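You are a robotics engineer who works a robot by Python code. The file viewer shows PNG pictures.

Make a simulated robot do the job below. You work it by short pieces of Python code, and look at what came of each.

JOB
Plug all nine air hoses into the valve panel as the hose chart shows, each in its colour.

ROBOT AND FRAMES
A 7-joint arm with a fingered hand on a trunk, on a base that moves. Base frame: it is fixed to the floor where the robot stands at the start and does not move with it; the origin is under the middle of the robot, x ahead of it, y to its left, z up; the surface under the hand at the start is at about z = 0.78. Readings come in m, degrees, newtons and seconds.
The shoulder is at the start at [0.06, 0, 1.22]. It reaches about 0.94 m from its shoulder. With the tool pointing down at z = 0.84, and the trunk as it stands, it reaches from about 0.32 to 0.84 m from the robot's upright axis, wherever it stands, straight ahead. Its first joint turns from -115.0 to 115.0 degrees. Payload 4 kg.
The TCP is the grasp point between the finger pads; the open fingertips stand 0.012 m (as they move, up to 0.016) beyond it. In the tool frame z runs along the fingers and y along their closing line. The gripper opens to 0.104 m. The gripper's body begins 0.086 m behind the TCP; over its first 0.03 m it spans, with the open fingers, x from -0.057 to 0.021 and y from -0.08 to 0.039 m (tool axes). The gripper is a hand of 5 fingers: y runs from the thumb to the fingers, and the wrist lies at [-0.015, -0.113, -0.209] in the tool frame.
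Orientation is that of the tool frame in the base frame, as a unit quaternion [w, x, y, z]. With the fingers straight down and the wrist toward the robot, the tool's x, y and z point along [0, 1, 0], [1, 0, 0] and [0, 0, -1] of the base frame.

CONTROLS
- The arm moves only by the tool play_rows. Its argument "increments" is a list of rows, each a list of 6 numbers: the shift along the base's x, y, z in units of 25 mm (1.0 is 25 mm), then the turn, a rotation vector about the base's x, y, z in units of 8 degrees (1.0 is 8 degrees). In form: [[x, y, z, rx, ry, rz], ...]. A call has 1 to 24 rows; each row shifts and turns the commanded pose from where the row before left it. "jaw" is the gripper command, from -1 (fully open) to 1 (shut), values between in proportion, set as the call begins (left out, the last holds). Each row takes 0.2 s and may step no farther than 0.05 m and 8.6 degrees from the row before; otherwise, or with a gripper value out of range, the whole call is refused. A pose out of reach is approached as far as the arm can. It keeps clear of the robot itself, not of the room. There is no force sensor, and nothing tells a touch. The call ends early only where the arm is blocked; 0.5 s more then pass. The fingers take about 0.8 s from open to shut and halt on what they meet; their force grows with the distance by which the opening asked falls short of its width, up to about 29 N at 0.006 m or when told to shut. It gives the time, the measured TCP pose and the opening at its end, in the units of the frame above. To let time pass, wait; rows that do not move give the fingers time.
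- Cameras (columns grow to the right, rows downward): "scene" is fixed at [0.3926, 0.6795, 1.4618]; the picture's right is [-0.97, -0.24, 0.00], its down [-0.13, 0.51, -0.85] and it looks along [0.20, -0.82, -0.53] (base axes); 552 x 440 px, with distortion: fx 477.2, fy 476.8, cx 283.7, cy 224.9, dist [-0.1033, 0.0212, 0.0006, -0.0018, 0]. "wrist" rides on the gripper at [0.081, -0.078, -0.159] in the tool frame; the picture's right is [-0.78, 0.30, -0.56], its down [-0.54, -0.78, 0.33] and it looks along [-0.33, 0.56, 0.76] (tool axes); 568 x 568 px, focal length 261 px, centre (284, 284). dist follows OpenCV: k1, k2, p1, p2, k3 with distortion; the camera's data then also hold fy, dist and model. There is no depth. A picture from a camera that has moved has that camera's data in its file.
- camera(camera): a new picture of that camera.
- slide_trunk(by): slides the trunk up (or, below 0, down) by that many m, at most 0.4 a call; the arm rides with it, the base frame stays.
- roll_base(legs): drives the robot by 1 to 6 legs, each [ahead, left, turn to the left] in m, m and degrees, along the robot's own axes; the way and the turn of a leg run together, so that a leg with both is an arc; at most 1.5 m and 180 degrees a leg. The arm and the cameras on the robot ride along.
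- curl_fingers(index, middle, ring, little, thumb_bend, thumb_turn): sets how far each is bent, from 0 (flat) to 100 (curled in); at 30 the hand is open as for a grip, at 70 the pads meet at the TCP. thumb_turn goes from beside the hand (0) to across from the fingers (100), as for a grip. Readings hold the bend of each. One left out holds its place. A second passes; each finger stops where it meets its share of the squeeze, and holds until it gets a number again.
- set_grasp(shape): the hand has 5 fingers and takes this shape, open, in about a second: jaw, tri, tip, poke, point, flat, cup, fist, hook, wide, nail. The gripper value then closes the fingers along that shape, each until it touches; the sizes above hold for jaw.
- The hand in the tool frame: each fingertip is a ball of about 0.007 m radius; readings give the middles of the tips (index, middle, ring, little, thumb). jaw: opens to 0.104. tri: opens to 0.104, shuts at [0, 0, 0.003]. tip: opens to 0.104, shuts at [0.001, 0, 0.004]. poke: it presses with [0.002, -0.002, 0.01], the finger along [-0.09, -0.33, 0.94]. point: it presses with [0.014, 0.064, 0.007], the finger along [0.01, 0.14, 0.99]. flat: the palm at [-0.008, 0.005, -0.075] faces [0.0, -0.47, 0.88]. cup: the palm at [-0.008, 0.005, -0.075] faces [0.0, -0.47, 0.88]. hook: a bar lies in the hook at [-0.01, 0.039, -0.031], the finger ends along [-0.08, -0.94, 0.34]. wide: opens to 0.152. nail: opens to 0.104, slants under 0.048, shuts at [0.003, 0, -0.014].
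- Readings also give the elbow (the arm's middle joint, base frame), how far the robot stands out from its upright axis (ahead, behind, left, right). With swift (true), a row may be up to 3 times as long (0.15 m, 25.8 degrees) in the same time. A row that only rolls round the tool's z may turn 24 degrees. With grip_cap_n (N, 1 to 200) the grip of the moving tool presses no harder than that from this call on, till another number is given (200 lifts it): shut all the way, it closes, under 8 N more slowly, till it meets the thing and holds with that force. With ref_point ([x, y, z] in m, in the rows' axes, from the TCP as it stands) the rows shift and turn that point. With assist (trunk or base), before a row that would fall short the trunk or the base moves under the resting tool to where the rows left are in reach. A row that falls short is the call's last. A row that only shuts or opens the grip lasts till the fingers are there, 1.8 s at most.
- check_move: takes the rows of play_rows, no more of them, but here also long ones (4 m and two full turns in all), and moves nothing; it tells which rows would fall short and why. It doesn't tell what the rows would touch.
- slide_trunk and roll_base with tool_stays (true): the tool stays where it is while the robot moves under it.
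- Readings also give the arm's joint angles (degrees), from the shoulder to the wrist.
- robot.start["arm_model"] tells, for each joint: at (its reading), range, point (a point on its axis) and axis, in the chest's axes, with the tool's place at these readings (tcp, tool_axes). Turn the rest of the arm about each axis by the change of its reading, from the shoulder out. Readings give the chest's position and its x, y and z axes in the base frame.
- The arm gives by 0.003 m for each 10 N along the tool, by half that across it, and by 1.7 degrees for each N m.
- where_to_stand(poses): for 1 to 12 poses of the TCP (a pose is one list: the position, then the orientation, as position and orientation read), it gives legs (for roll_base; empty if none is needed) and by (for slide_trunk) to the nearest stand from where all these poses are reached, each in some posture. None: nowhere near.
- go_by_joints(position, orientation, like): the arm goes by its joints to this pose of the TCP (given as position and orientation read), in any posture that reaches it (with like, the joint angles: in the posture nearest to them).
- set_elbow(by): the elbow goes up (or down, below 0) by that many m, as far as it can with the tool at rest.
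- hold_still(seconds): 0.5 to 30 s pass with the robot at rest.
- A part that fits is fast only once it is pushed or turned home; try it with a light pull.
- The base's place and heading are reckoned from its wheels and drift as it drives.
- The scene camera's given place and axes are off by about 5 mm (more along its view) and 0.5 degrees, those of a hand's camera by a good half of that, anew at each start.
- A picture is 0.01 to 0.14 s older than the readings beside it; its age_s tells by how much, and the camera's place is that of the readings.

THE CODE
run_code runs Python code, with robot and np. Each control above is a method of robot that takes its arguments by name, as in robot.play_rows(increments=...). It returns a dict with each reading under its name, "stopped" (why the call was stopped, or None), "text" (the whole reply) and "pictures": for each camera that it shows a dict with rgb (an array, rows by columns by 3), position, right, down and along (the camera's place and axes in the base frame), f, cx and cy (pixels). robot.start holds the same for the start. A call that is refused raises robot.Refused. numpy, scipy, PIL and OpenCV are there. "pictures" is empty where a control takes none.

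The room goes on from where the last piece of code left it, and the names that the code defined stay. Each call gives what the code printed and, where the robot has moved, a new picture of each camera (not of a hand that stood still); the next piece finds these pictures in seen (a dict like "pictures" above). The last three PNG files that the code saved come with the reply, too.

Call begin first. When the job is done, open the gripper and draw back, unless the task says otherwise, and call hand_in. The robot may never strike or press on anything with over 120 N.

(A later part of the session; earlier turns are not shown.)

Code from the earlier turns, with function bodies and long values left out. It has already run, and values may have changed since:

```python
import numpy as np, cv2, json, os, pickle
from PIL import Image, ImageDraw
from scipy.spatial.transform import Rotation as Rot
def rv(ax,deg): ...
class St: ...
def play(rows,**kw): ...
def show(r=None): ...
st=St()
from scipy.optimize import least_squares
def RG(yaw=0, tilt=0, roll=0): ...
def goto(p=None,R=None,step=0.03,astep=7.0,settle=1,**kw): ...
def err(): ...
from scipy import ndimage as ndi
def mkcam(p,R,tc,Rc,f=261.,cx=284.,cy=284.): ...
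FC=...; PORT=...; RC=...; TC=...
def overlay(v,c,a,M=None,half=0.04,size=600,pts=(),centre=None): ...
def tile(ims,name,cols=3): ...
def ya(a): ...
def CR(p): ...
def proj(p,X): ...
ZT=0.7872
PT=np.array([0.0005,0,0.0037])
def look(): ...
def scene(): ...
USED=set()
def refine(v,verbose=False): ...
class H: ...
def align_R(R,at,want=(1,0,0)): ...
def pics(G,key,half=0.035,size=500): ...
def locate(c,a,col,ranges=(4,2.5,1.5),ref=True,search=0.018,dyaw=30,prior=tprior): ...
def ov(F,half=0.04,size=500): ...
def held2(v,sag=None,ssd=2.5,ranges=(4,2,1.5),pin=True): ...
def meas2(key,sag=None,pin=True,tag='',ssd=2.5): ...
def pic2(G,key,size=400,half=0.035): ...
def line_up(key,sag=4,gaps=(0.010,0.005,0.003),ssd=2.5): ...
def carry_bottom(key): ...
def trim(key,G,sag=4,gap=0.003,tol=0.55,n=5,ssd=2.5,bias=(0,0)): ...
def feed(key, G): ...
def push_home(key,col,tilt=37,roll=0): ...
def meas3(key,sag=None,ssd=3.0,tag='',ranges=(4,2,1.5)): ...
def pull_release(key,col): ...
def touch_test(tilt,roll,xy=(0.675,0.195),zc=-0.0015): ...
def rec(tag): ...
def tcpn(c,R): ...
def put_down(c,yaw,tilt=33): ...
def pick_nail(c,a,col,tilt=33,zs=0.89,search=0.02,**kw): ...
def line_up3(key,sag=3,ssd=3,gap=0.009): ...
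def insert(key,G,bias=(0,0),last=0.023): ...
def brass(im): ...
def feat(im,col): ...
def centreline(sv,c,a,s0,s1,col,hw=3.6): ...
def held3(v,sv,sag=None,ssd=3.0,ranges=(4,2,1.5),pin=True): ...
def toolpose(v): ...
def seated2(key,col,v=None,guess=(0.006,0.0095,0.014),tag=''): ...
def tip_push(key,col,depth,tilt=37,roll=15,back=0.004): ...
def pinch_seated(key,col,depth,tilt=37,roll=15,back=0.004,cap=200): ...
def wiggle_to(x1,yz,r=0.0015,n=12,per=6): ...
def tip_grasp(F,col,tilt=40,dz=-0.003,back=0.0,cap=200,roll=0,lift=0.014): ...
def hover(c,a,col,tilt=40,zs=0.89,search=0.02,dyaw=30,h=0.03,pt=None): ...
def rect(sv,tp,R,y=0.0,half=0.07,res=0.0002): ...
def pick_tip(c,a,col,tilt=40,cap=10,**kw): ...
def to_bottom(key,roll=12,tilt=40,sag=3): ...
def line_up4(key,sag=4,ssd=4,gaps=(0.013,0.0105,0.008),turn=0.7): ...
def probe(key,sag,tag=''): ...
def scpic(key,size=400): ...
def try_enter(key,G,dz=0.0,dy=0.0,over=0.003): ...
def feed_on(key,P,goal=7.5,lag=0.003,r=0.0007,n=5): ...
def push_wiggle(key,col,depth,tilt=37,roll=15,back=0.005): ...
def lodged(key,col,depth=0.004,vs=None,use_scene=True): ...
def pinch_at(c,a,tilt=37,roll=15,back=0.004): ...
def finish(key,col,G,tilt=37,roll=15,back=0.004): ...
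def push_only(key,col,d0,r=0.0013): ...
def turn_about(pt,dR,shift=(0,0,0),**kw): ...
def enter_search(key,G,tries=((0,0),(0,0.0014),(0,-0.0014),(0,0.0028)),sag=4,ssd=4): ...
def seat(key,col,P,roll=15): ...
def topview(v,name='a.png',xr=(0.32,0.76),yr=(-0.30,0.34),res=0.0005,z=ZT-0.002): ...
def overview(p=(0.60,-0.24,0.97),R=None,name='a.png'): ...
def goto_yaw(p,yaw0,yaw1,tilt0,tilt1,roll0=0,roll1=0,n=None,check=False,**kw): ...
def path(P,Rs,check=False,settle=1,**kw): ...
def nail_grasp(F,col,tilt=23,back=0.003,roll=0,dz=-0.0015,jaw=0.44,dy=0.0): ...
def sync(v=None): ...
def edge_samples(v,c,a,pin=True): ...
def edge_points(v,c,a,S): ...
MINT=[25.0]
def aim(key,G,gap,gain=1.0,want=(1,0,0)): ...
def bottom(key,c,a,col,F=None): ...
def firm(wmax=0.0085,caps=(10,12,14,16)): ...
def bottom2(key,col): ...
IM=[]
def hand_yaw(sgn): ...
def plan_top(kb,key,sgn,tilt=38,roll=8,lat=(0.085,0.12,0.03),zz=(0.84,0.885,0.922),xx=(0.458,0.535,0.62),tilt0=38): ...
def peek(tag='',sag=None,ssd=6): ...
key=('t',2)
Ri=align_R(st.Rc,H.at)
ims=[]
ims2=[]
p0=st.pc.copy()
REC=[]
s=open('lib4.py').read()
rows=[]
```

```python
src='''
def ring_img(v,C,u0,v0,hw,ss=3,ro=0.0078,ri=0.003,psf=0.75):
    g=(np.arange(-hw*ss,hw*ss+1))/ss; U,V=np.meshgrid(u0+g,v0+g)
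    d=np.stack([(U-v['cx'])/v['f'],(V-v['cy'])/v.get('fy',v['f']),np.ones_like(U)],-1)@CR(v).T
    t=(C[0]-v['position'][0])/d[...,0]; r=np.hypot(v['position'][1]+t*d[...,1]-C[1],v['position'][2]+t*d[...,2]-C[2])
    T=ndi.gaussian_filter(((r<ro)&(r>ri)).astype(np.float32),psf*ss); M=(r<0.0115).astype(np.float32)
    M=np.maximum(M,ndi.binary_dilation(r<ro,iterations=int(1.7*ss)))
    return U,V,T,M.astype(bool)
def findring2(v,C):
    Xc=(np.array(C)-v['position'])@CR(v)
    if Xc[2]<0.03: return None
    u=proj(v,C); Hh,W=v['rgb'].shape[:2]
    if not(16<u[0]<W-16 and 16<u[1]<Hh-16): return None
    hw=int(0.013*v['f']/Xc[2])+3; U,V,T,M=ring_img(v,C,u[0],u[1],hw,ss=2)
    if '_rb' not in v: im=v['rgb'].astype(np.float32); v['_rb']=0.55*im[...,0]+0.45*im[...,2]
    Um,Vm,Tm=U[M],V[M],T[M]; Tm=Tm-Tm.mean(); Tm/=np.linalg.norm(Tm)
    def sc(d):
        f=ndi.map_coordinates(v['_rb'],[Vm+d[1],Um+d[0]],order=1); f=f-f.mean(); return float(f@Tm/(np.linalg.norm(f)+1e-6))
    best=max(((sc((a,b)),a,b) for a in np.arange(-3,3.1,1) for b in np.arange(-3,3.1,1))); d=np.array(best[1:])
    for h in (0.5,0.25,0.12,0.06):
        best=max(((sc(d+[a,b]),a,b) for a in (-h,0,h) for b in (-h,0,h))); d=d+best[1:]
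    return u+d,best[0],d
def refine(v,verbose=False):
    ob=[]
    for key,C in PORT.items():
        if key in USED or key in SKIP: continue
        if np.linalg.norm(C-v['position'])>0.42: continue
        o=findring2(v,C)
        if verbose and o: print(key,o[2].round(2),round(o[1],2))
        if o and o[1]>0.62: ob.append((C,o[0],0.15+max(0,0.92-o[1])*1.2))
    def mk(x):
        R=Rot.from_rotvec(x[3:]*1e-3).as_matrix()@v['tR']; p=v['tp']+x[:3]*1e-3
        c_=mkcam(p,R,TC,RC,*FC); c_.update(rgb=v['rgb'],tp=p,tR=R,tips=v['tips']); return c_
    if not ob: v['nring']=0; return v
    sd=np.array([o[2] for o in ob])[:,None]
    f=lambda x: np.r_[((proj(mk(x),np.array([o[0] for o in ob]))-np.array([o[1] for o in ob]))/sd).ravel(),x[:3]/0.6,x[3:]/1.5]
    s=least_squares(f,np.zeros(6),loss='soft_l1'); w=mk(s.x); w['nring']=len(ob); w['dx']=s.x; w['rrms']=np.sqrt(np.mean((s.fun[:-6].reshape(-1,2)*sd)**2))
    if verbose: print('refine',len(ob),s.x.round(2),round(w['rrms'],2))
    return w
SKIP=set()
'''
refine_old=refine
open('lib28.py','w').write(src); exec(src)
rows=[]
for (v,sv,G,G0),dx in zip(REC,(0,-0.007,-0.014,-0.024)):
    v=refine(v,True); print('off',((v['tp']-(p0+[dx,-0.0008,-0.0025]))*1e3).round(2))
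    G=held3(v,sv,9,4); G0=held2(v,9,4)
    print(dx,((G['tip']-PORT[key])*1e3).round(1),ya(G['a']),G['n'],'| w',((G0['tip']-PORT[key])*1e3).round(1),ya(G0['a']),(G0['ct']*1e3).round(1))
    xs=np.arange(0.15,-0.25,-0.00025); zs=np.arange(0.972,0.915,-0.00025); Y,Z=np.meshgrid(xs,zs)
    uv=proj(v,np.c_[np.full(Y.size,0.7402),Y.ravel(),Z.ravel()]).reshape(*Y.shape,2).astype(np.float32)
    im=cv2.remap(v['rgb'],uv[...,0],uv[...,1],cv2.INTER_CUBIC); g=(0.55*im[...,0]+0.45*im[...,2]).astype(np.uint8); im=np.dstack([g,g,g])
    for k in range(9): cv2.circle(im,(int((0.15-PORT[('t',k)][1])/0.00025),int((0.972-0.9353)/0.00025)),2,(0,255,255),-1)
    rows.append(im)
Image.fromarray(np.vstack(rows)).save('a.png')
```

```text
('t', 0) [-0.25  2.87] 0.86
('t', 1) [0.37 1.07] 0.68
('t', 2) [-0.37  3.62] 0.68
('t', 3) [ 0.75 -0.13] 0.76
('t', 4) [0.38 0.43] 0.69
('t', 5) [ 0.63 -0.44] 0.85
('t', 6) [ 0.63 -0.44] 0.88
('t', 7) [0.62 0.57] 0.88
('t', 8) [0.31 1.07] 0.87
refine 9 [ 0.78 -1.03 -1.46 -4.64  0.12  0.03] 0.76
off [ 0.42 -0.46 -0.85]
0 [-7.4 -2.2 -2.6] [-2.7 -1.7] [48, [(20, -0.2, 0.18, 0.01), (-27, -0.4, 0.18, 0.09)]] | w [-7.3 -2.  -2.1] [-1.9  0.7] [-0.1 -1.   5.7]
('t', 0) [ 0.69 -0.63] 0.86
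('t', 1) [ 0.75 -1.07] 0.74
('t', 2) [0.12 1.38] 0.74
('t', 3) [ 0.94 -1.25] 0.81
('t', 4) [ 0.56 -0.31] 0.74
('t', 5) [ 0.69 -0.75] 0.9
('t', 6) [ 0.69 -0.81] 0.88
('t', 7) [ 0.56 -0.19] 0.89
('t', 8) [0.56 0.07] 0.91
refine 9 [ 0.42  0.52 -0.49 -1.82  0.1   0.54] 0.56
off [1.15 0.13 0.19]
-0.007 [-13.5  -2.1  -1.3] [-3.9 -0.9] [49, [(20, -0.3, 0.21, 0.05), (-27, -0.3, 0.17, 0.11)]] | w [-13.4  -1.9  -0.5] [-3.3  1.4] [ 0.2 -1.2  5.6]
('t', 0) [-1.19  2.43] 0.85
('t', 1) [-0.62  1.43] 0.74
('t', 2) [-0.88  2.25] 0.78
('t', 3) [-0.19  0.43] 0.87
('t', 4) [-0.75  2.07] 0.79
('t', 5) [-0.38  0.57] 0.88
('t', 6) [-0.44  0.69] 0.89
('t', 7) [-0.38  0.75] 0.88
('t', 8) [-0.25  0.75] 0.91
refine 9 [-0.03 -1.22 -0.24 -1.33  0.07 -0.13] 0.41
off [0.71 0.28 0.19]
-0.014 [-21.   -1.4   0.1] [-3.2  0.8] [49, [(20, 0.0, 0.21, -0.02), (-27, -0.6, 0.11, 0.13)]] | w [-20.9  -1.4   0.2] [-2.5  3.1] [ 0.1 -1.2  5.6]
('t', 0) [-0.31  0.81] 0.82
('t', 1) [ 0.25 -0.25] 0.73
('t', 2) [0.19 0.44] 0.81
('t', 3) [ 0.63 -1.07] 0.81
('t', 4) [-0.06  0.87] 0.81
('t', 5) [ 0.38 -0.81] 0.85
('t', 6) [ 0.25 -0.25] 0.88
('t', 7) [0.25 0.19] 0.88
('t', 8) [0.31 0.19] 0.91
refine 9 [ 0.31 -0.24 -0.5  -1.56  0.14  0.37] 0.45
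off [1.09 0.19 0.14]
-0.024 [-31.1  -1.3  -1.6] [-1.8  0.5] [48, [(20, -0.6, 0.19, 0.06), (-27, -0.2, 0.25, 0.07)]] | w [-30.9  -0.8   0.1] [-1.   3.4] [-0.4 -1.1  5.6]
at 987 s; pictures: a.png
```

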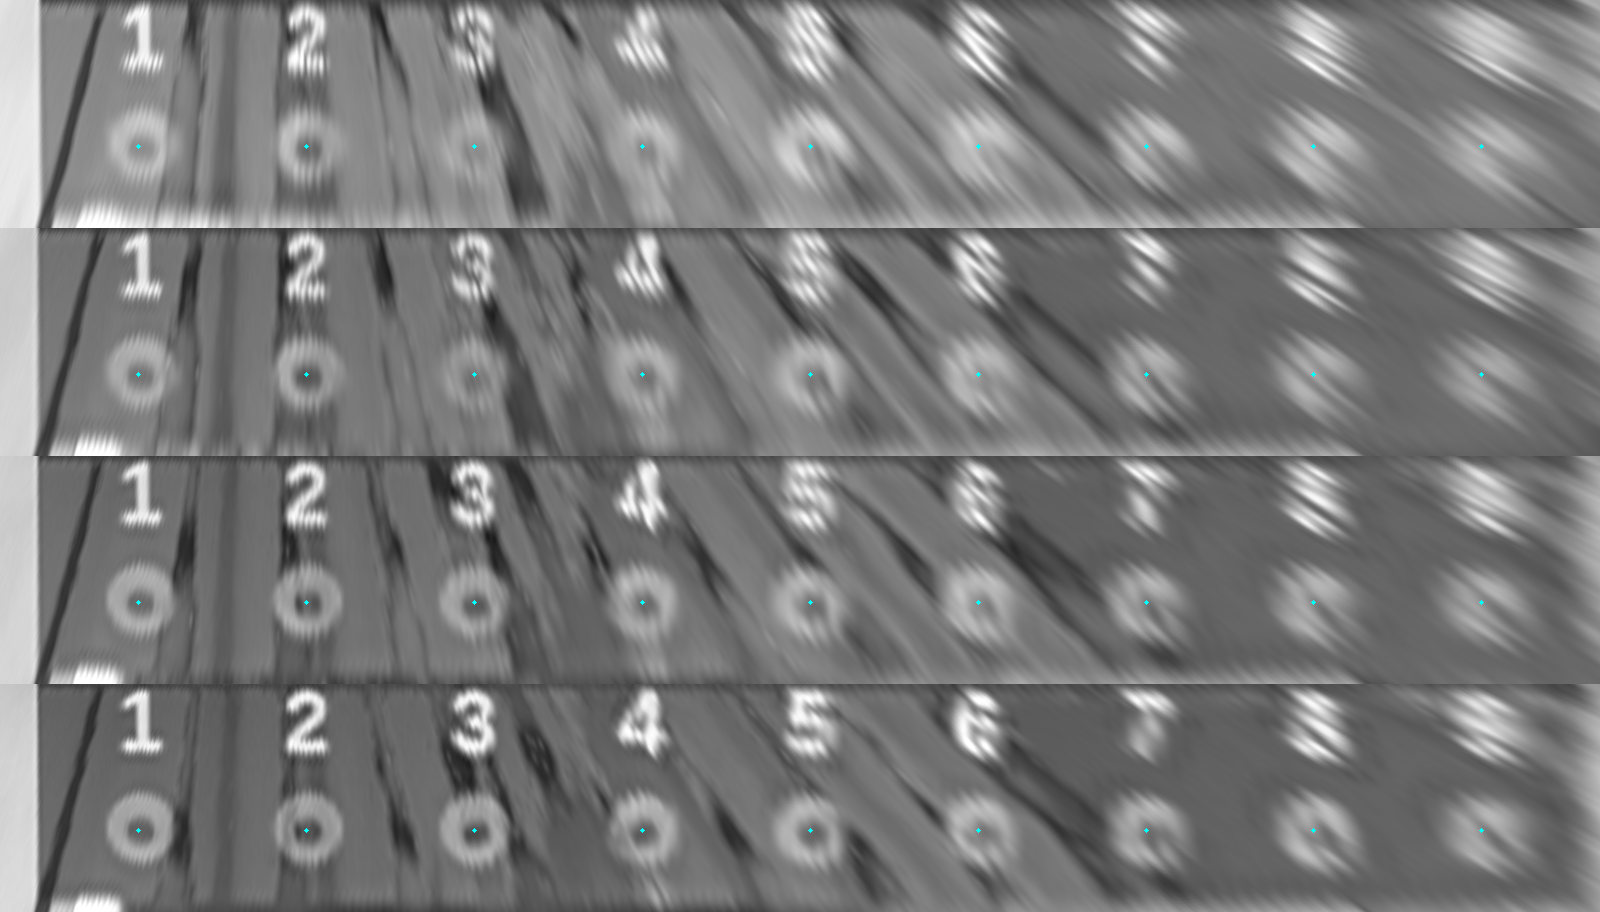

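```python
src='''
OFFS=[]
def look2():
    v=look(); OFFS.append((v['tp']-st.pc,Rot.from_matrix(v['tR']@st.Rc.T).as_rotvec())); del OFFS[:-4]
    p=st.pc+np.mean([o[0] for o in OFFS],0); R=Rot.from_rotvec(np.mean([o[1] for o in OFFS],0)).as_matrix()@st.Rc
    c_=mkcam(p,R,TC,RC,*FC); c_.update(rgb=v['rgb'],tp=p,tR=R,tips=v['tips']); return refine(c_)
def meas5(key,sag,ssd=3,tag='',ranges=(4,2,1.5)):
    v=look2(); sv=scene(); H.tms.append((v['tips'][0]+v['tips'][4])/2); H.tm=np.mean(H.tms[-4:],0)
    G=held2(v,sag,ssd,ranges=ranges); G['d']=(G['tip']-PORT[key])*1000; G['off']=v['tp']-st.pc; G['sv']=sv
    m=centreline(sv,G['c'],G['a'],0.017,0.023,'Y'); m2=centreline(sv,G['c'],G['a'],-0.024,-0.029,H.col)
    G['ok']=G['n'][0]>=28 and st.r['grip_width']>0.0025 and G['rms']<0.36
    print(tag,'tip-port',G['d'].round(1),'ang',ya(G['a']),'sag %.1f'%G['sag'],G['n'],'rms %.2f'%G['rms'],'rings',v['nring'],'ct',(G['ct']*1000).round(1),'off',(G['off']*1e3).round(1),'scene',[q and round(q['off'],1) for q in (m,m2)],'w',st.r['grip_width'],'tilt %.0f'%np.degrees(np.arcsin(st.Rc[0,2])))
    if G['ok']: H.ct,H.at=G['ct'],G['at']
    return G
def line_up5(key,sag=8,ssd=3,gaps=(0.018,0.013,0.009),up_=2.0):
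    H.tms=[]; OFFS.clear(); G=meas5(key,sag,ssd,tag='A',ranges=(6,4,2,1.5)); want=rv([0,1,0],-up_)@np.array([1.,0,0])
    for i,gap in enumerate(gaps):
        if not G['ok']: break
        ang=np.degrees(np.arccos(min(1,G['a']@want))); aim(key,G,gap,0.7 if (ang>2.0 and i<len(gaps)-1) else 0,want); G=meas5(key,sag,ssd,tag='B%d'%i)
    IM.extend(pics(G,key,size=400))
    return G if G['ok'] else None
'''
open('lib29.py','w').write(src); exec(src)
IM.clear(); MINT[0]=26
G=line_up5(key,sag=10)
if G is not None and abs(G['d'][1])<1.5 and abs(G['d'][2])<1.5:
    P=try_enter(key,G)
tile(IM,'a.png',2)
```

```text
A tip-port [-31.   -0.8  -0.1] ang [-1.1  3. ] sag 13.1 [48] rms 0.22 rings 9 ct [-0.4 -1.1  5.5] off [1.1 0.2 0.1] scene [-0.7, -0.2] w 0.0058 tilt 28
B0 tip-port [-18.7   0.4   0.2] ang [-0.4  3.2] sag 13.3 [48] rms 0.24 rings 9 ct [-0.2 -1.2  5.3] off [0.4 0.3 0. ] scene [-0.1, -0.6] w 0.0058 tilt 28
B1 tip-port [-12.8  -0.4  -1.9] ang [-1.1  0.9] sag 11.0 [50] rms 0.20 rings 9 ct [-0.4 -1.1  5.6] off [ 0.6  0.2 -0.4] scene [0.0, -0.4] w 0.0058 tilt 28
B2 tip-port [-9.2  0.3  0.9] ang [-0.4  2.7] sag 12.7 [48] rms 0.21 rings 9 ct [-0.5 -1.   5.9] off [ 0.3  0.3 -0.1] scene [-0.3, -0.5] w 0.0058 tilt 28
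  feed enter [ 2.5 -0.2 -1.4] ang [0.3 3. ] [29] rings 6 ct [-0.6 -1.1  5.7] off [ 0.  -0.4 -1.9] w 0.0059
at 993 s; pictures: scene, wrist, a.png
```

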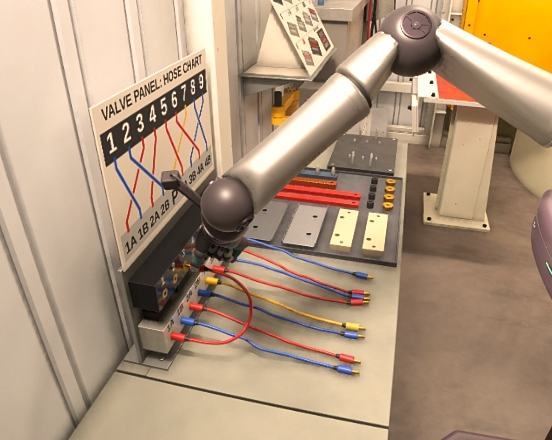

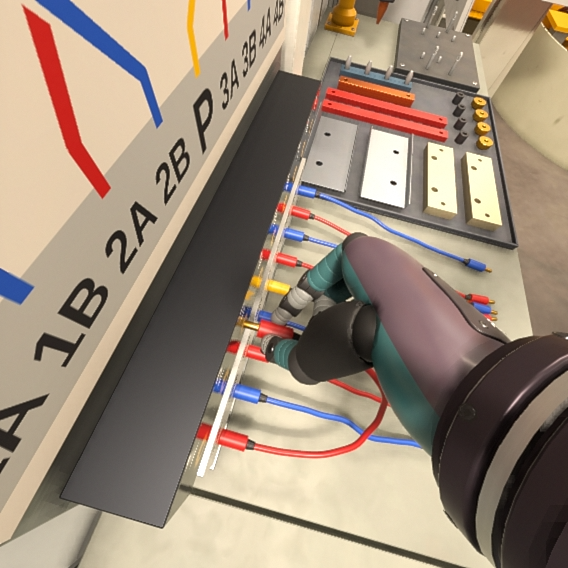

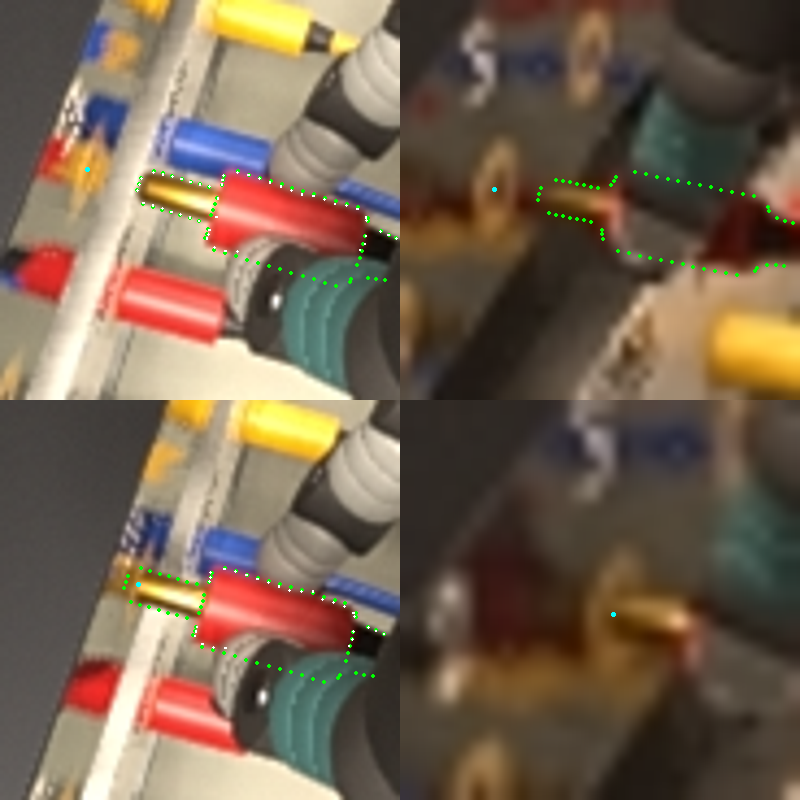

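```python
src='''
_refine1=refine
def refine(v,verbose=False):
    if v['position'][2]>1.06 and 0.7402-v['position'][0]<0.042:
        v['nring']=0; return v
    return _refine1(v,verbose)
'''
open('lib30.py','w').write(src); exec(src)
IM.clear()
H.ins[2]+=0.0005
P=feed_on(key,P,goal=6.5)
IM.append(scpic(key))
tile(IM,'a.png',2)
```

```text
feed on [3.6 1.2 1.2] ang [1.4 3.3] [27] rings 0 ct [-1.4 -1.1  5.5] off [-0.6  0.5  0.3] w 0.0047
  feed on [4.3 1.  2. ] ang [1.7 4.4] [28] rings 0 ct [-1.5 -1.   5.2] off [-0.6  0.1  0.3] w 0.0048
  feed on [6.5 1.6 2.1] ang [1.1 4.6] [28] rings 0 ct [-1.2 -1.1  5.9] off [0.1 0.9 0.7] w 0.0052
at 998 s; pictures: scene, wrist, a.png
```

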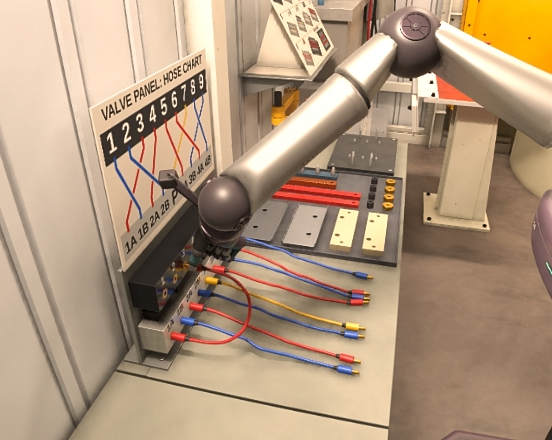

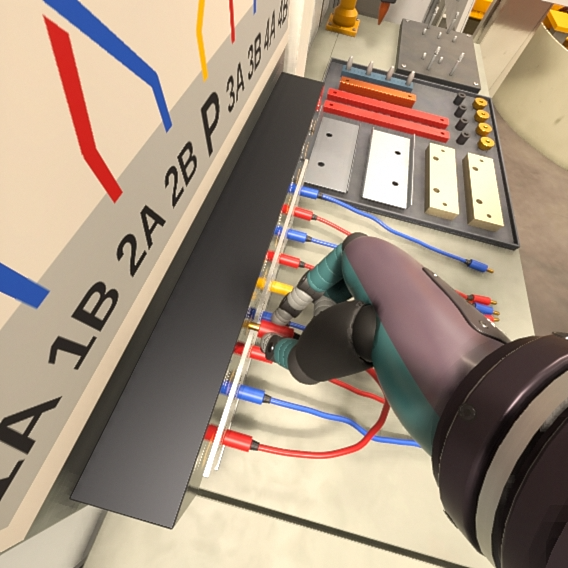

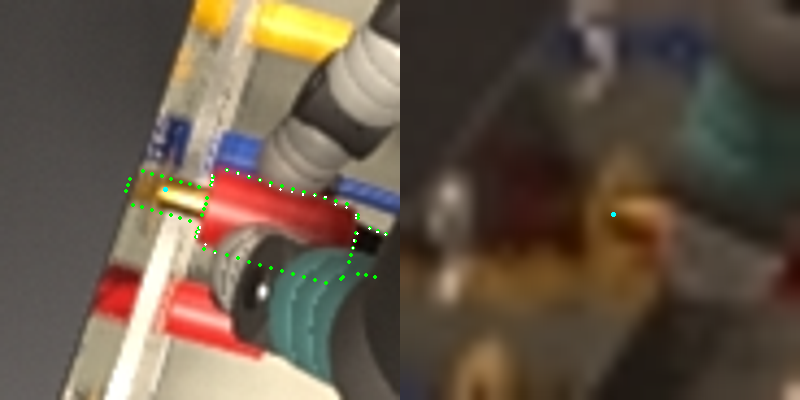

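```python
src='''
def regrip_view(key,col,depth,tilt=40,roll=10):
    if st.r['grip_width']>0.0025: goto(st.pc+[-0.0007,0,0],step=0.002,settle=0)
    play([[0]*6]*4,jaw=0.56)
    Rg=RG(0,tilt,roll); goto(PORT[key]+[depth*1e-3-0.027-0.008,0,0]-Rg@PT,Rg,step=0.003,astep=3,settle=3)
    G=lodged(key,col,max(0.002,depth*1e-3)); IM.extend([ov(G,0.03,400),overlay(G['sv'],G['c'],G['a'],half=0.035,size=400)])
    G['ok']=G['n'][0]>=26 and G['depth']>2.0 and G['rms']<0.33
    return G
'''
open('lib31.py','w').write(src); exec(src)
IM.clear()
G=regrip_view(key,'R',P['d'][0])
if G['ok']: print(finish(key,'R',G,tilt=40,roll=10))
tile(IM,'a.png',3)
```

```text
lodged depth 6.3 [0.7 4. ] [45] 0.21 [0.2 0.1 0.4 0.4 0.9 0.1] (0.4, 0.21)
  pinch err [-0.5 -0.   0.2]
levelled depth 6.3 ang [1.5 0.6] [36] rms 0.26 rings 8 off [ 0.1 -0.4  0.6] ct [ 3.6 -0.1  6. ] w 0.0054
push 10.8 depth 7.9 ang [2.8 1.3] [36] rms 0.27 rings 8 off [-2.1 -0.9  0.6] ct [ 3.  -0.3  5.8] w 0.0051
push 12.4 depth 9.2 ang [2.5 1.7] [36] rms 0.29 rings 8 off [-2.5 -0.4  0.3] ct [ 3.1 -0.   5.7] w 0.0052
push 15.7 depth 10.1 ang [2.1 1. ] [36] rms 0.28 rings 8 off [-4.2 -0.6  0.8] ct [ 2.6 -0.   5.4] w 0.0052
push 18.6 depth 14.8 ang [0.7 1.2] [33] rms 0.26 rings 8 off [-3.7  0.1  0.8] ct [ 3.5 -0.1  6. ] w 0.0051
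pull: depth 15.1 ang [-1.2  1. ] [31] rms 0.21 rings 8 tool-cmd [3.  0.5 0.4] ct [ 5.3 -0.3  7.2] w 0.0052
free: depth 14.8 ang [-0.2  0.6] [43] rms 0.22 rings 8 tool-cmd [-0.2  0.   0.7] ct [ 9.3 -0.7 32.7] w 0.0275
True
at 1023 s; pictures: scene, wrist, a.png
```

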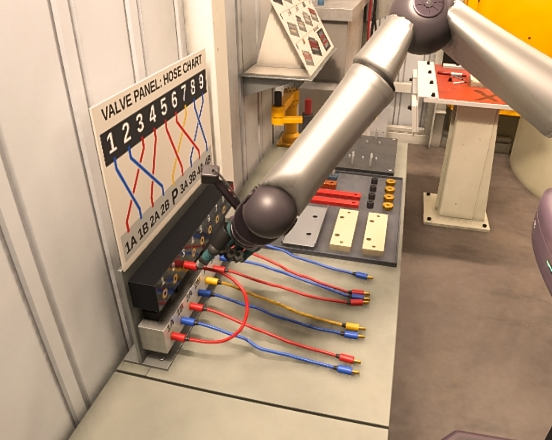

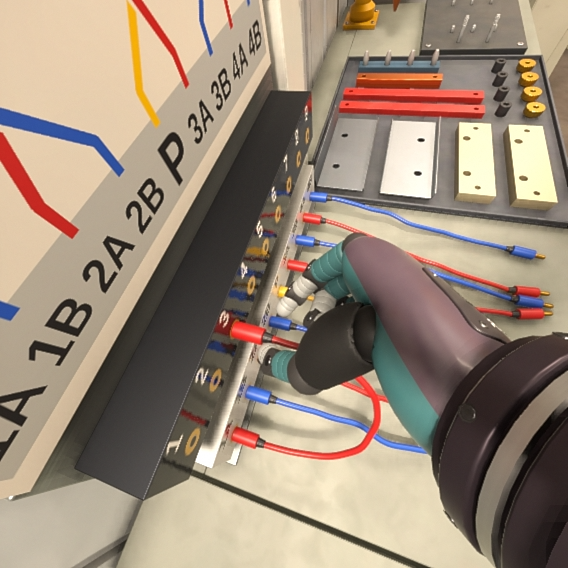

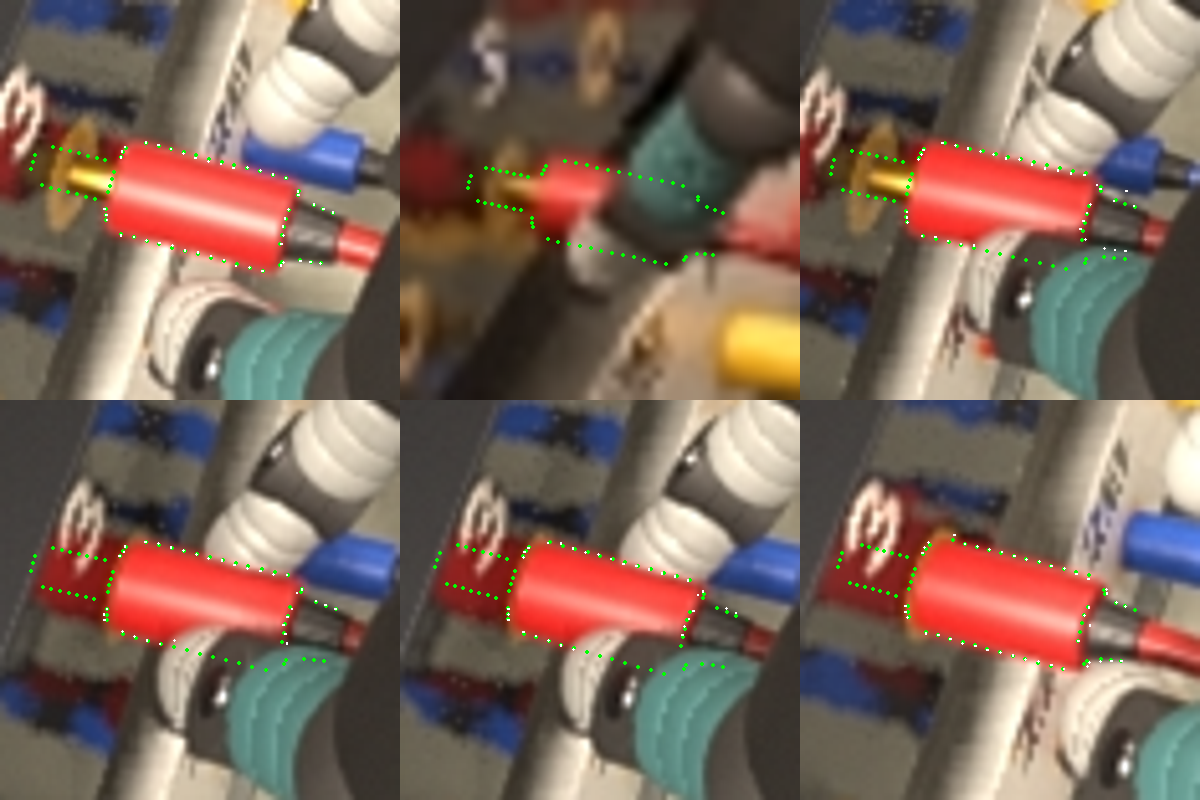

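```python
src='''
def leave_top():
    goto(st.pc+[-0.03,0,0.035],step=0.015,settle=0)
    goto([0.58,st.pc[1],1.0],RG(0,32),settle=0)
def go_near(y,sgn,tilt=40,z=0.88):
    y0=hand_yaw(sgn)
    goto_yaw([0.51,(y+st.pc[1])/2,0.97],y0,90*sgn,32,34,settle=0)
    goto_yaw([0.45,y,z],90*sgn,180*sgn,34,tilt,settle=2); show(); print(err())
def tip_to(i,X,R=None,**kw):
    R=st.Rc if R is None else R
    return goto(np.array(X)-R@np.array(st.r['fingertips'][i]),R,**kw)
'''
open('lib32.py','w').write(src); exec(src)
IM.clear()
leave_top(); go_near(-0.02,1,43)
F=hover([0.428,-0.017,ZT],[-1,0.001,0],'B',tilt=43,search=0.012)
F2=locate([0.428,-0.042,ZT],[-1,0,0],'Y',search=0.012); IM.append(ov(F2,size=400))
tile(IM,'a.png'); print(st.r['fingertips'])
```

```text
{'t': 1033.4, 'position': [0.4486, -0.0202, 0.8822], 'orientation': [-0.369, 0.001, 0.929, 0.002], 'grip_width': 0.0275, 'bend': [60.0, 93.0, 95.0, 97.0, 60.0, 100.0], 'joint angles': [44.7, 98.1, 65.3, 64.1, -37.5, 91.0, -65.9], 'elbow': [0.3061, -0.2445, 1.1786]}
(array([-1.4, -0.2,  2.2]), array([ 0.17,  0.33, -0.19]))
locate 0.82 [ 0.428  -0.0138  0.7872] [-179.5    0. ] [48] 0.2 off [0.1 0.1 1.1]
locate 0.81 [ 0.4285 -0.0373  0.7872] [179.7  -0.1] [44] 0.2 off [0.1 0.1 1.1]
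[[-0.0001, 0.0201, 0.0043], [-0.0093, -0.0038, -0.0467], [-0.0247, -0.0064, -0.055], [-0.0366, -0.0079, -0.0624], [0.0002, -0.0204, 0.003]]
at 1035 s; pictures: scene, wrist, a.png
```

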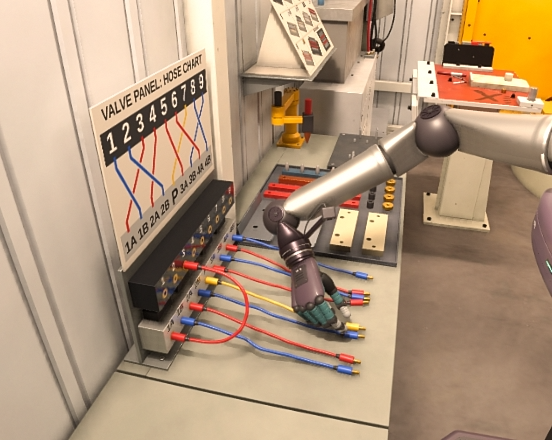

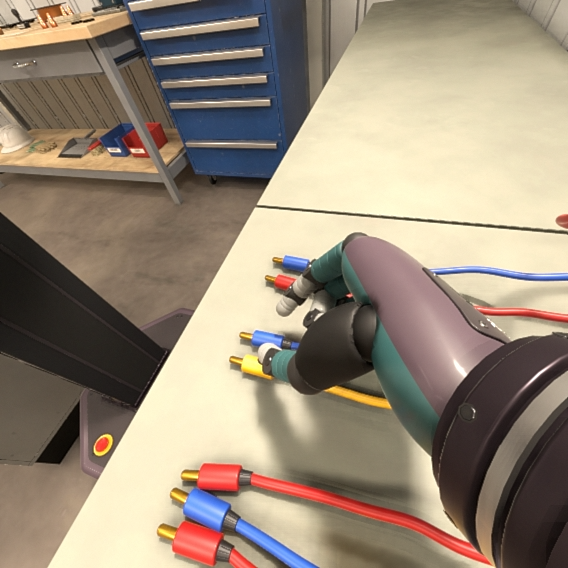

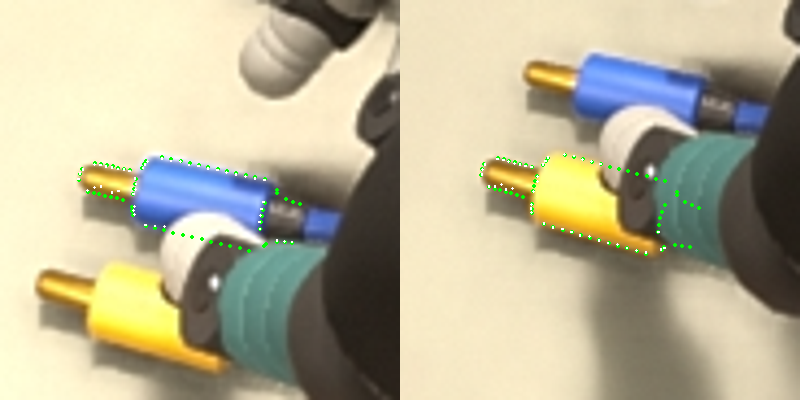

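```python
IM.clear()
Rg=RG(180,40); off=F['off']
tip_to(0,np.array([0.458,-0.0255,ZT+0.025])-off,Rg,step=0.01,settle=1)
tip_to(0,np.array([0.458,-0.0255,ZT+0.003])-off,Rg,step=0.004,settle=2); print(err()); IM.append(cv2.resize(look()['rgb'][200:500,150:450],(400,400)))
tip_to(0,np.array([0.458,-0.052,ZT+0.003])-off,Rg,step=0.004,settle=2); print(err()); IM.append(cv2.resize(look()['rgb'][200:500,150:450],(400,400)))
tip_to(0,np.array([0.458,-0.048,ZT+0.003])-off,Rg,step=0.004,settle=0)
goto(st.pc+[0,0,0.03],step=0.01,settle=0)
F=hover([0.428,-0.014,ZT],[-1,0.001,0],'B',tilt=43,search=0.012,zs=0.83)
F2=locate([0.428,-0.06,ZT],[-1,0,0],'Y',search=0.02); IM.append(ov(F2,size=400))
tile(IM,'a.png',2)
```

```text
(array([-0.8, -0.3,  2.2]), array([-0.19,  0.5 , -0.18]))
(array([0. , 0.3, 1.4]), array([-0.08,  0.24, -0.22]))
locate 0.75 [ 0.428  -0.0134  0.7871] [-179.3   -0. ] [46] 0.21 off [ 0.3 -0.3  1.1]
locate 0.85 [ 0.4299 -0.0768  0.7873] [-179.5    0.1] [53] 0.16 off [ 0.3 -0.3  1.1]
at 1045 s; pictures: scene, wrist, a.png
```

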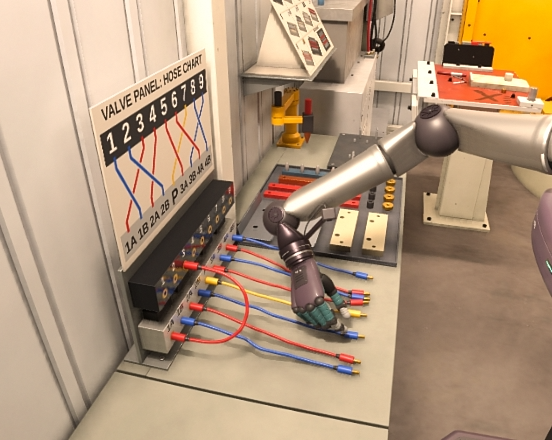

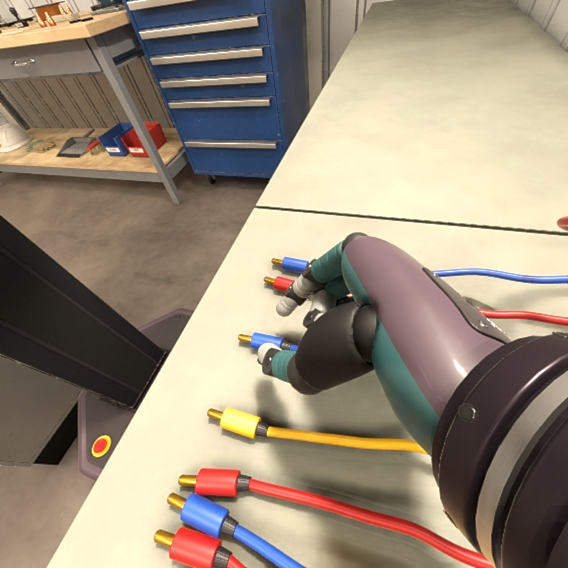

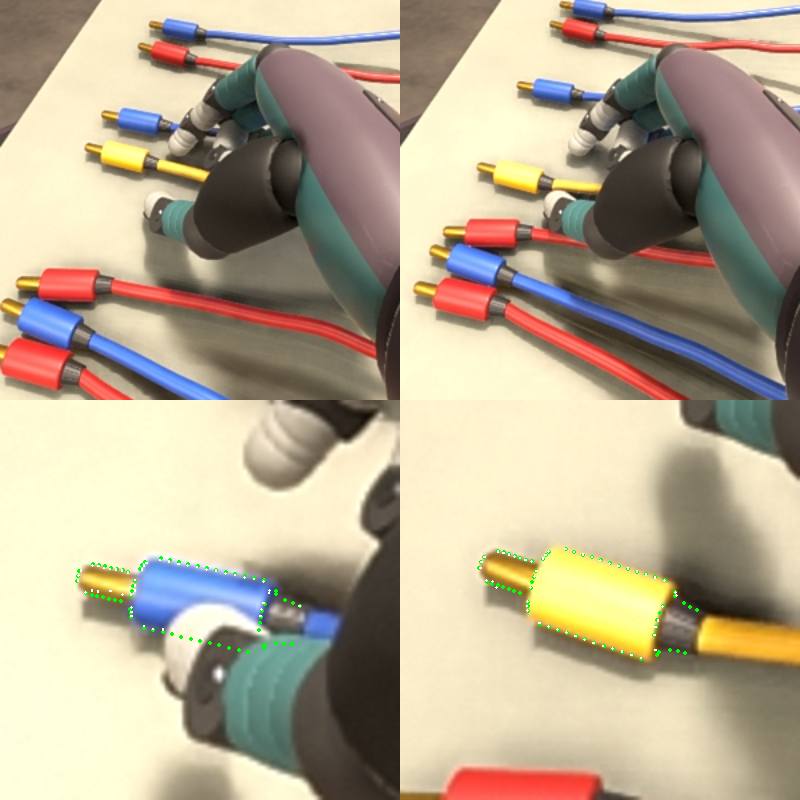

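```python
IM.clear(); key=('t',1)
G=tip_grasp(F,'B',43,dz=-0.0015,cap=10,back=0.0015); IM.append(ov(G,size=400))
if G['ok']:
    Ps,Rs=plan_top(3,key,1,tilt=43,tilt0=43,roll=5,zz=(0.84,0.895,0.942),xx=(0.458,0.53,0.61))
    t=path(Ps,Rs,check=True); print(t)
    if t.startswith('every'):
        path(Ps[:23],Rs[:23],settle=2); G=peek('q2')
tile(IM,'a.png',2)
```

```text
grasp: touch [2.  1.1 5.4] tip h [1.6 3.5] c0 [ 1.3 -0.8  6.6] w 0.007 ct [ 0.2 -1.7  5.3] tips above plug 1.9 ang [-177.3   -1.8] [51] 0.17 True
every row is in reach
fingertips at the last pose, as now bent (base frame): [[0.685, 0.061, 0.936], [0.636, 0.072, 0.975], [0.619, 0.075, 0.968], [0.607, 0.076, 0.965], [0.684, 0.085, 0.938]]
q2 ct [-0.1 -1.8  6. ] at [ 0.759  -0.0172  0.6509] ang [88.1  2.6] sag 2.4 [48] 0.24 w 0.0068 q [51.5, 81.5, 49.3, 111.3, -19.6, -16.3, -7.8]
at 1057 s; pictures: scene, wrist, a.png
```

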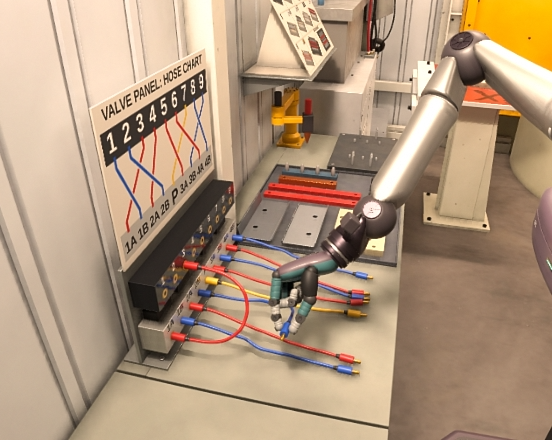

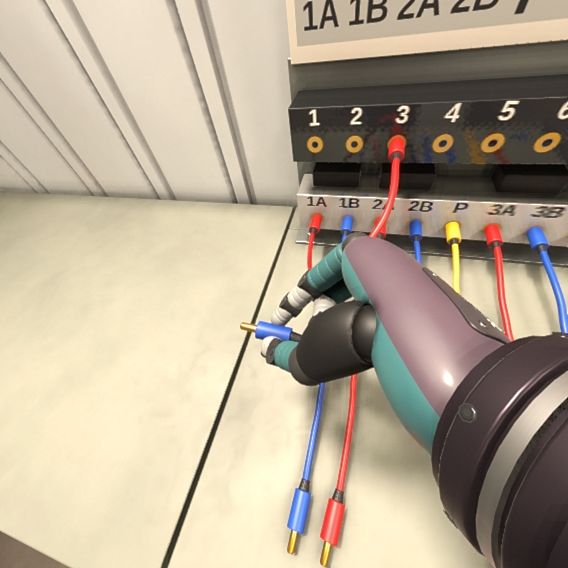

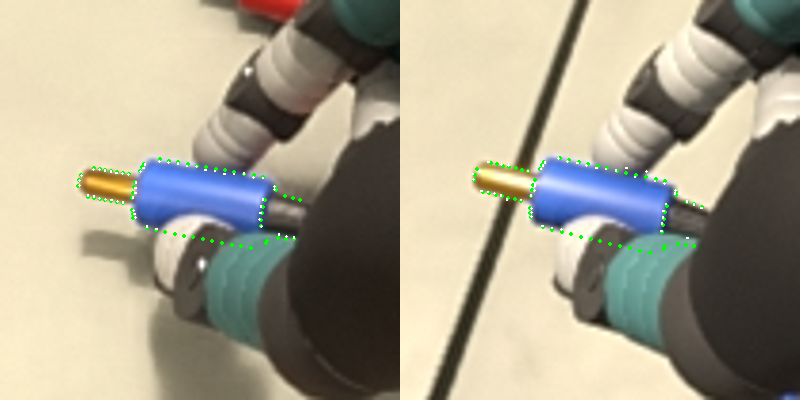

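```python
IM.clear()
path(Ps[23:34],Rs[23:34],settle=2); G=peek('q3')
if G['ok']:
    path(Ps[34:],Rs[34:],settle=2); G=peek('q4')
tile(IM,'a.png'); show(); print(err())
```

```text
q3 ct [ 0.1 -2.2  6. ] at [ 0.7631 -0.0359  0.6453] ang [41.   3.3] sag 2.8 [47] 0.28 w 0.0038 q [28.6, 71.8, 49.8, 111.4, 29.5, -60.3, 3.3]
q4 ct [-0.3 -2.1  6.8] at [ 0.7525 -0.0319  0.6579] ang [0.6 2.9] sag 1.8 [51] 0.22 w 0.0038 q [14.7, 80.0, 55.2, 85.6, 56.8, -82.7, 9.5]
{'t': 1063.0, 'position': [0.6821, 0.0709, 0.9392], 'orientation': [-0.037, 0.927, -0.025, 0.373], 'grip_width': 0.0038, 'bend': [65.0, 99.0, 100.0, 100.0, 67.0, 100.0], 'joint angles': [14.7, 80.0, 55.2, 85.6, 56.8, -82.7, 9.5], 'elbow': [0.3932, -0.0893, 1.2794]}
(array([ 0.6, -0.4,  0.4]), array([-0.  ,  0.11, -0.04]))
at 1063 s; pictures: scene, wrist, a.png
```

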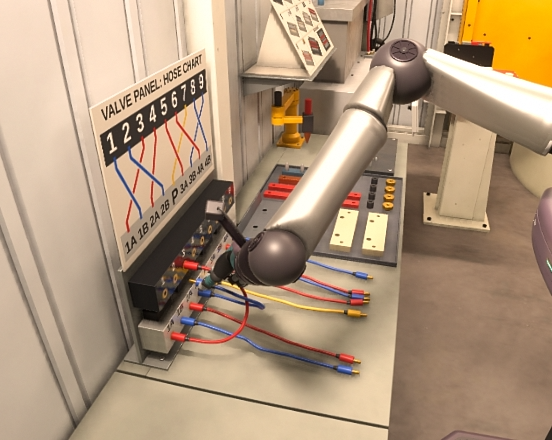

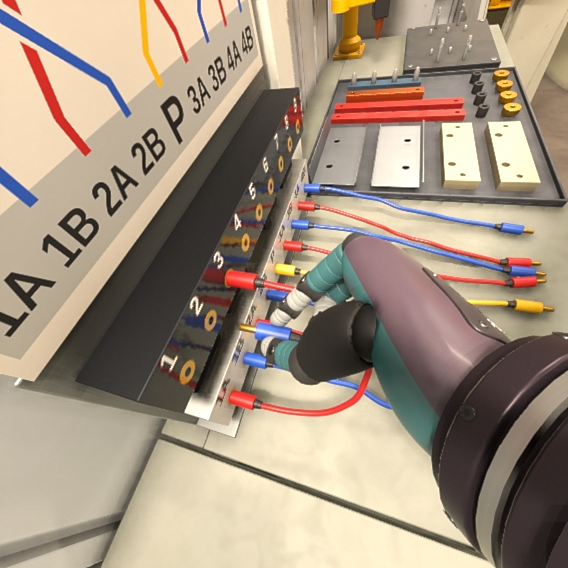

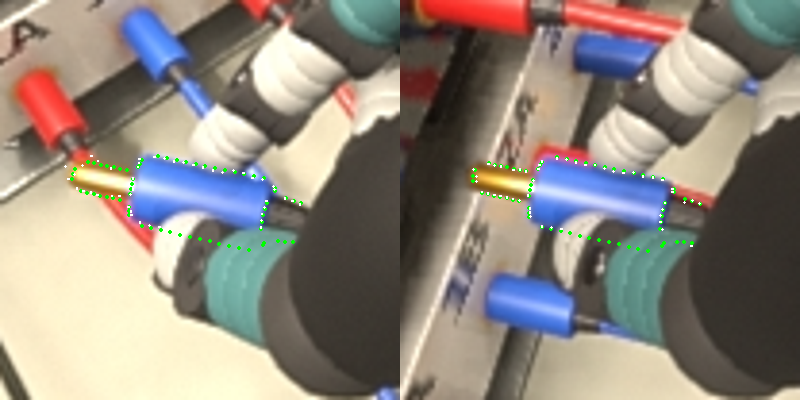

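```python
src='''
def enter_top(key,G,tries=((0,0),(0,0.0014),(0,-0.0014),(0,0.0028))):
    for i,(dy,dz) in enumerate(tries):
        if G is None or abs(G['d'][1])>2.5 or abs(G['d'][2])>2.8: return None
        vd=G['tip']-G['v']['position']; dy=dy+dz*vd[1]/vd[2]
        P=try_enter(key,G,dz=dz,dy=dy)
        if not P['good']: return None
        if P['d'][0]>1.7: return P
        print('  on the face'); goto(st.pc+[-0.024,0,0],step=0.004,settle=0); goto(st.pc+[0.004,0,0],step=0.003,settle=3)
        if i<len(tries)-1: G=line_up5(key,P['sag'],4,gaps=(0.013,0.009))
    return None
'''
open('lib33.py','w').write(src); exec(src)
IM.clear()
G=line_up5(key,sag=3)
P=enter_top(key,G)
if P is not None:
    H.ins[2]+=0.0003; P=feed_on(key,P,goal=6.5); IM.append(scpic(key))
tile(IM,'a.png',3)
```

```text
A tip-port [-27.1   0.6   1. ] ang [1.  3.5] sag 2.4 [48] rms 0.21 rings 8 ct [-0.1 -2.1  6.7] off [ 0.2 -0.3  0.5] scene [0.4, 1.0] w 0.0038 tilt 44
B0 tip-port [-17.8   0.4   1.4] ang [1.8 4.9] sag 3.8 [48] rms 0.24 rings 8 ct [ 0.2 -2.2  6.5] off [ 0.3 -0.4  0.8] scene [0.5, 1.4] w 0.0038 tilt 44
B1 tip-port [-12.6   0.   -0.4] ang [0.5 2.3] sag 3.1 [45] rms 0.28 rings 8 ct [ 0.2 -2.1  6.3] off [ 0.8 -0.3  0.6] scene [0.6, 1.6] w 0.0038 tilt 42
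B2 tip-port [-9.3 -0.7 -0.8] ang [-0.9  2.6] sag 3.5 [48] rms 0.27 rings 8 ct [-0.2 -2.1  6.9] off [ 0.4 -0.4  0.3] scene [0.3, None] w 0.0038 tilt 42
  feed enter [ 2.7 -0.6 -0.1] ang [-1.8  2.8] [30] rings 7 ct [-0.4 -2.1  6.9] off [ 0.2 -0.5  0.3] w 0.0038
  feed on [4.2 0.5 1.1] ang [1.3 2.7] [29] rings 7 ct [-0.1 -2.1  6.1] off [-0.6 -0.6  0.5] w 0.0067
  feed on [ 6.7 -0.2  0.6] ang [-1.3  2.1] [28] rings 7 ct [ 0.2 -2.1  6.2] off [ 0.1 -0.2  0.2] w 0.0068
at 1073 s; pictures: scene, wrist, a.png
```

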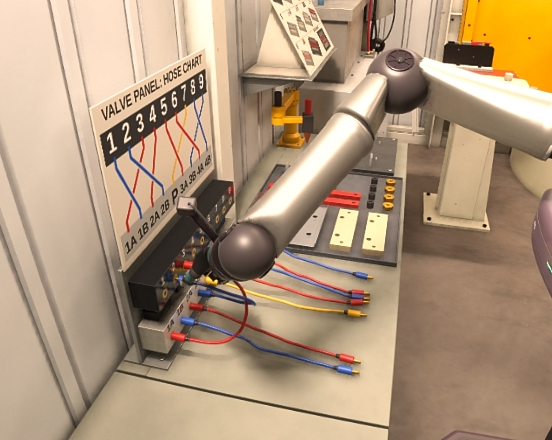

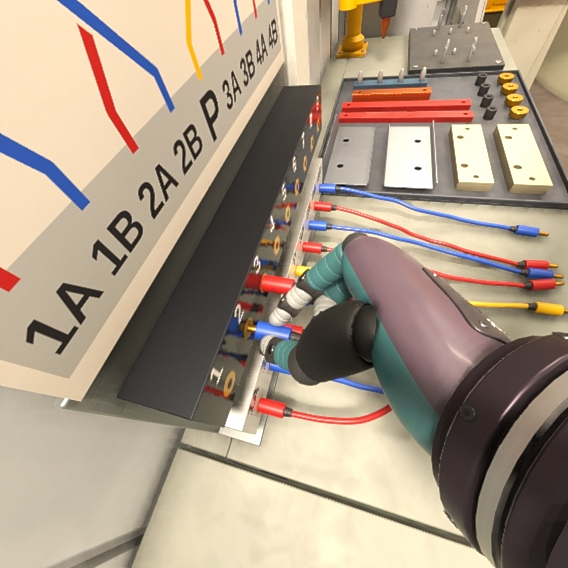

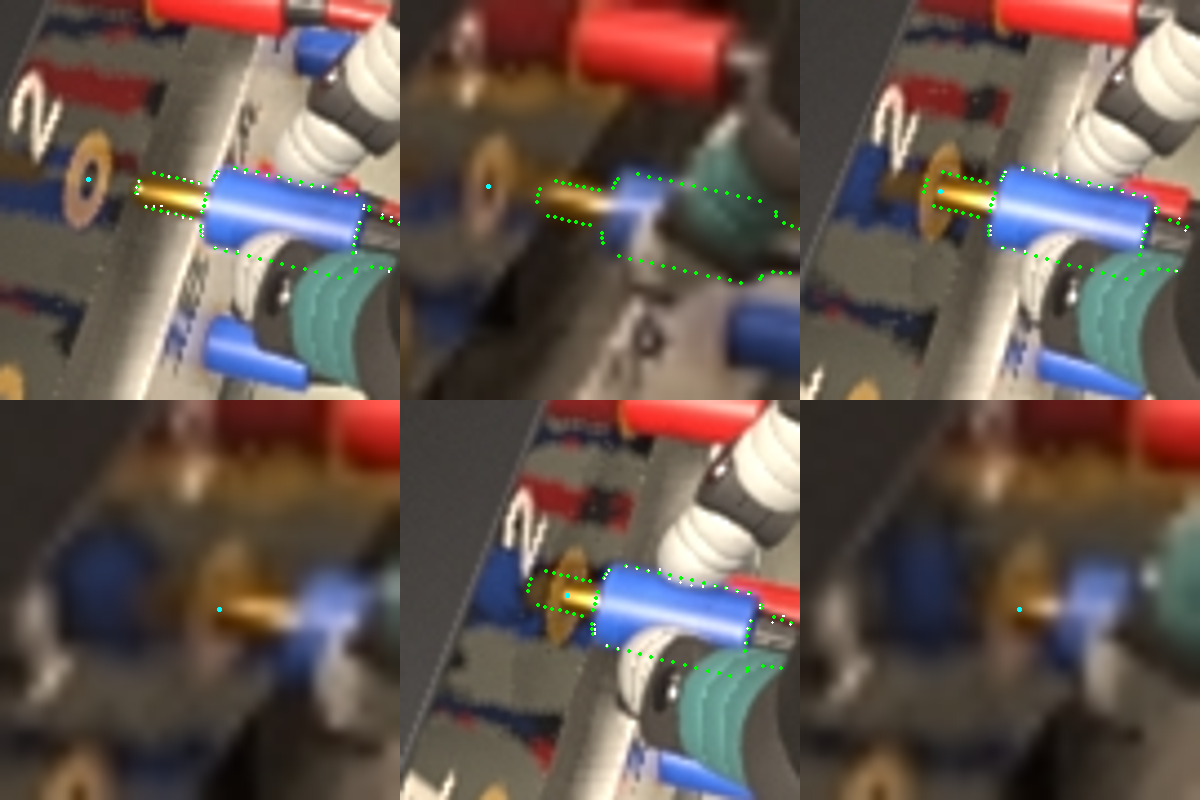

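```python
IM.clear()
G=regrip_view(key,'B',P['d'][0],tilt=40,roll=4)
if G['ok']: print(finish(key,'B',G,tilt=40,roll=4))
tile(IM,'a.png',3)
```

```text
lodged depth 7.0 [-0.2  2.5] [45] 0.21 [0.2 0.2 0.4 0.5 1.  0.1] (0.0, 0.18)
  pinch err [-0.1  0.4  0.2]
levelled depth 6.6 ang [ 4.  -0.5] [31] rms 0.20 rings 7 off [ 0.1  0.1 -0. ] ct [3.4 1.7 5. ] w 0.0084
push 11.1 depth 7.0 ang [ 4.8 -0.9] [34] rms 0.21 rings 7 off [-2.5 -0.3 -0.3] ct [2.5 1.4 3.7] w 0.0084
push 13.5 depth 7.3 ang [ 2.5 -0.6] [31] rms 0.19 rings 7 off [-4.7 -0.  -0.8] ct [2.8 1.1 3.4] w 0.0083
push 15.8 depth 9.6 ang [2.  0.5] [32] rms 0.13 rings 6 off [-5.3  0.9 -0.2] ct [2.6 1.8 4.7] w 0.0085
push 20.1 depth 14.7 ang [1.8 1.2] [32] rms 0.23 rings 6 off [-5.4  1.5  0.4] ct [2.9 2.  5.6] w 0.0086
pull: depth 15.0 ang [0.4 0.8] [31] rms 0.23 rings 6 tool-cmd [2.6 1.4 0.2] ct [4.9 1.5 6.9] w 0.0082
free: depth 14.2 ang [ 0.9 -0.7] [44] rms 0.25 rings 7 tool-cmd [ 0.1 -0.9  1.6] ct [ 7.4 -0.2 32.6] w 0.0238
True
at 1097 s; pictures: scene, wrist, a.png
```

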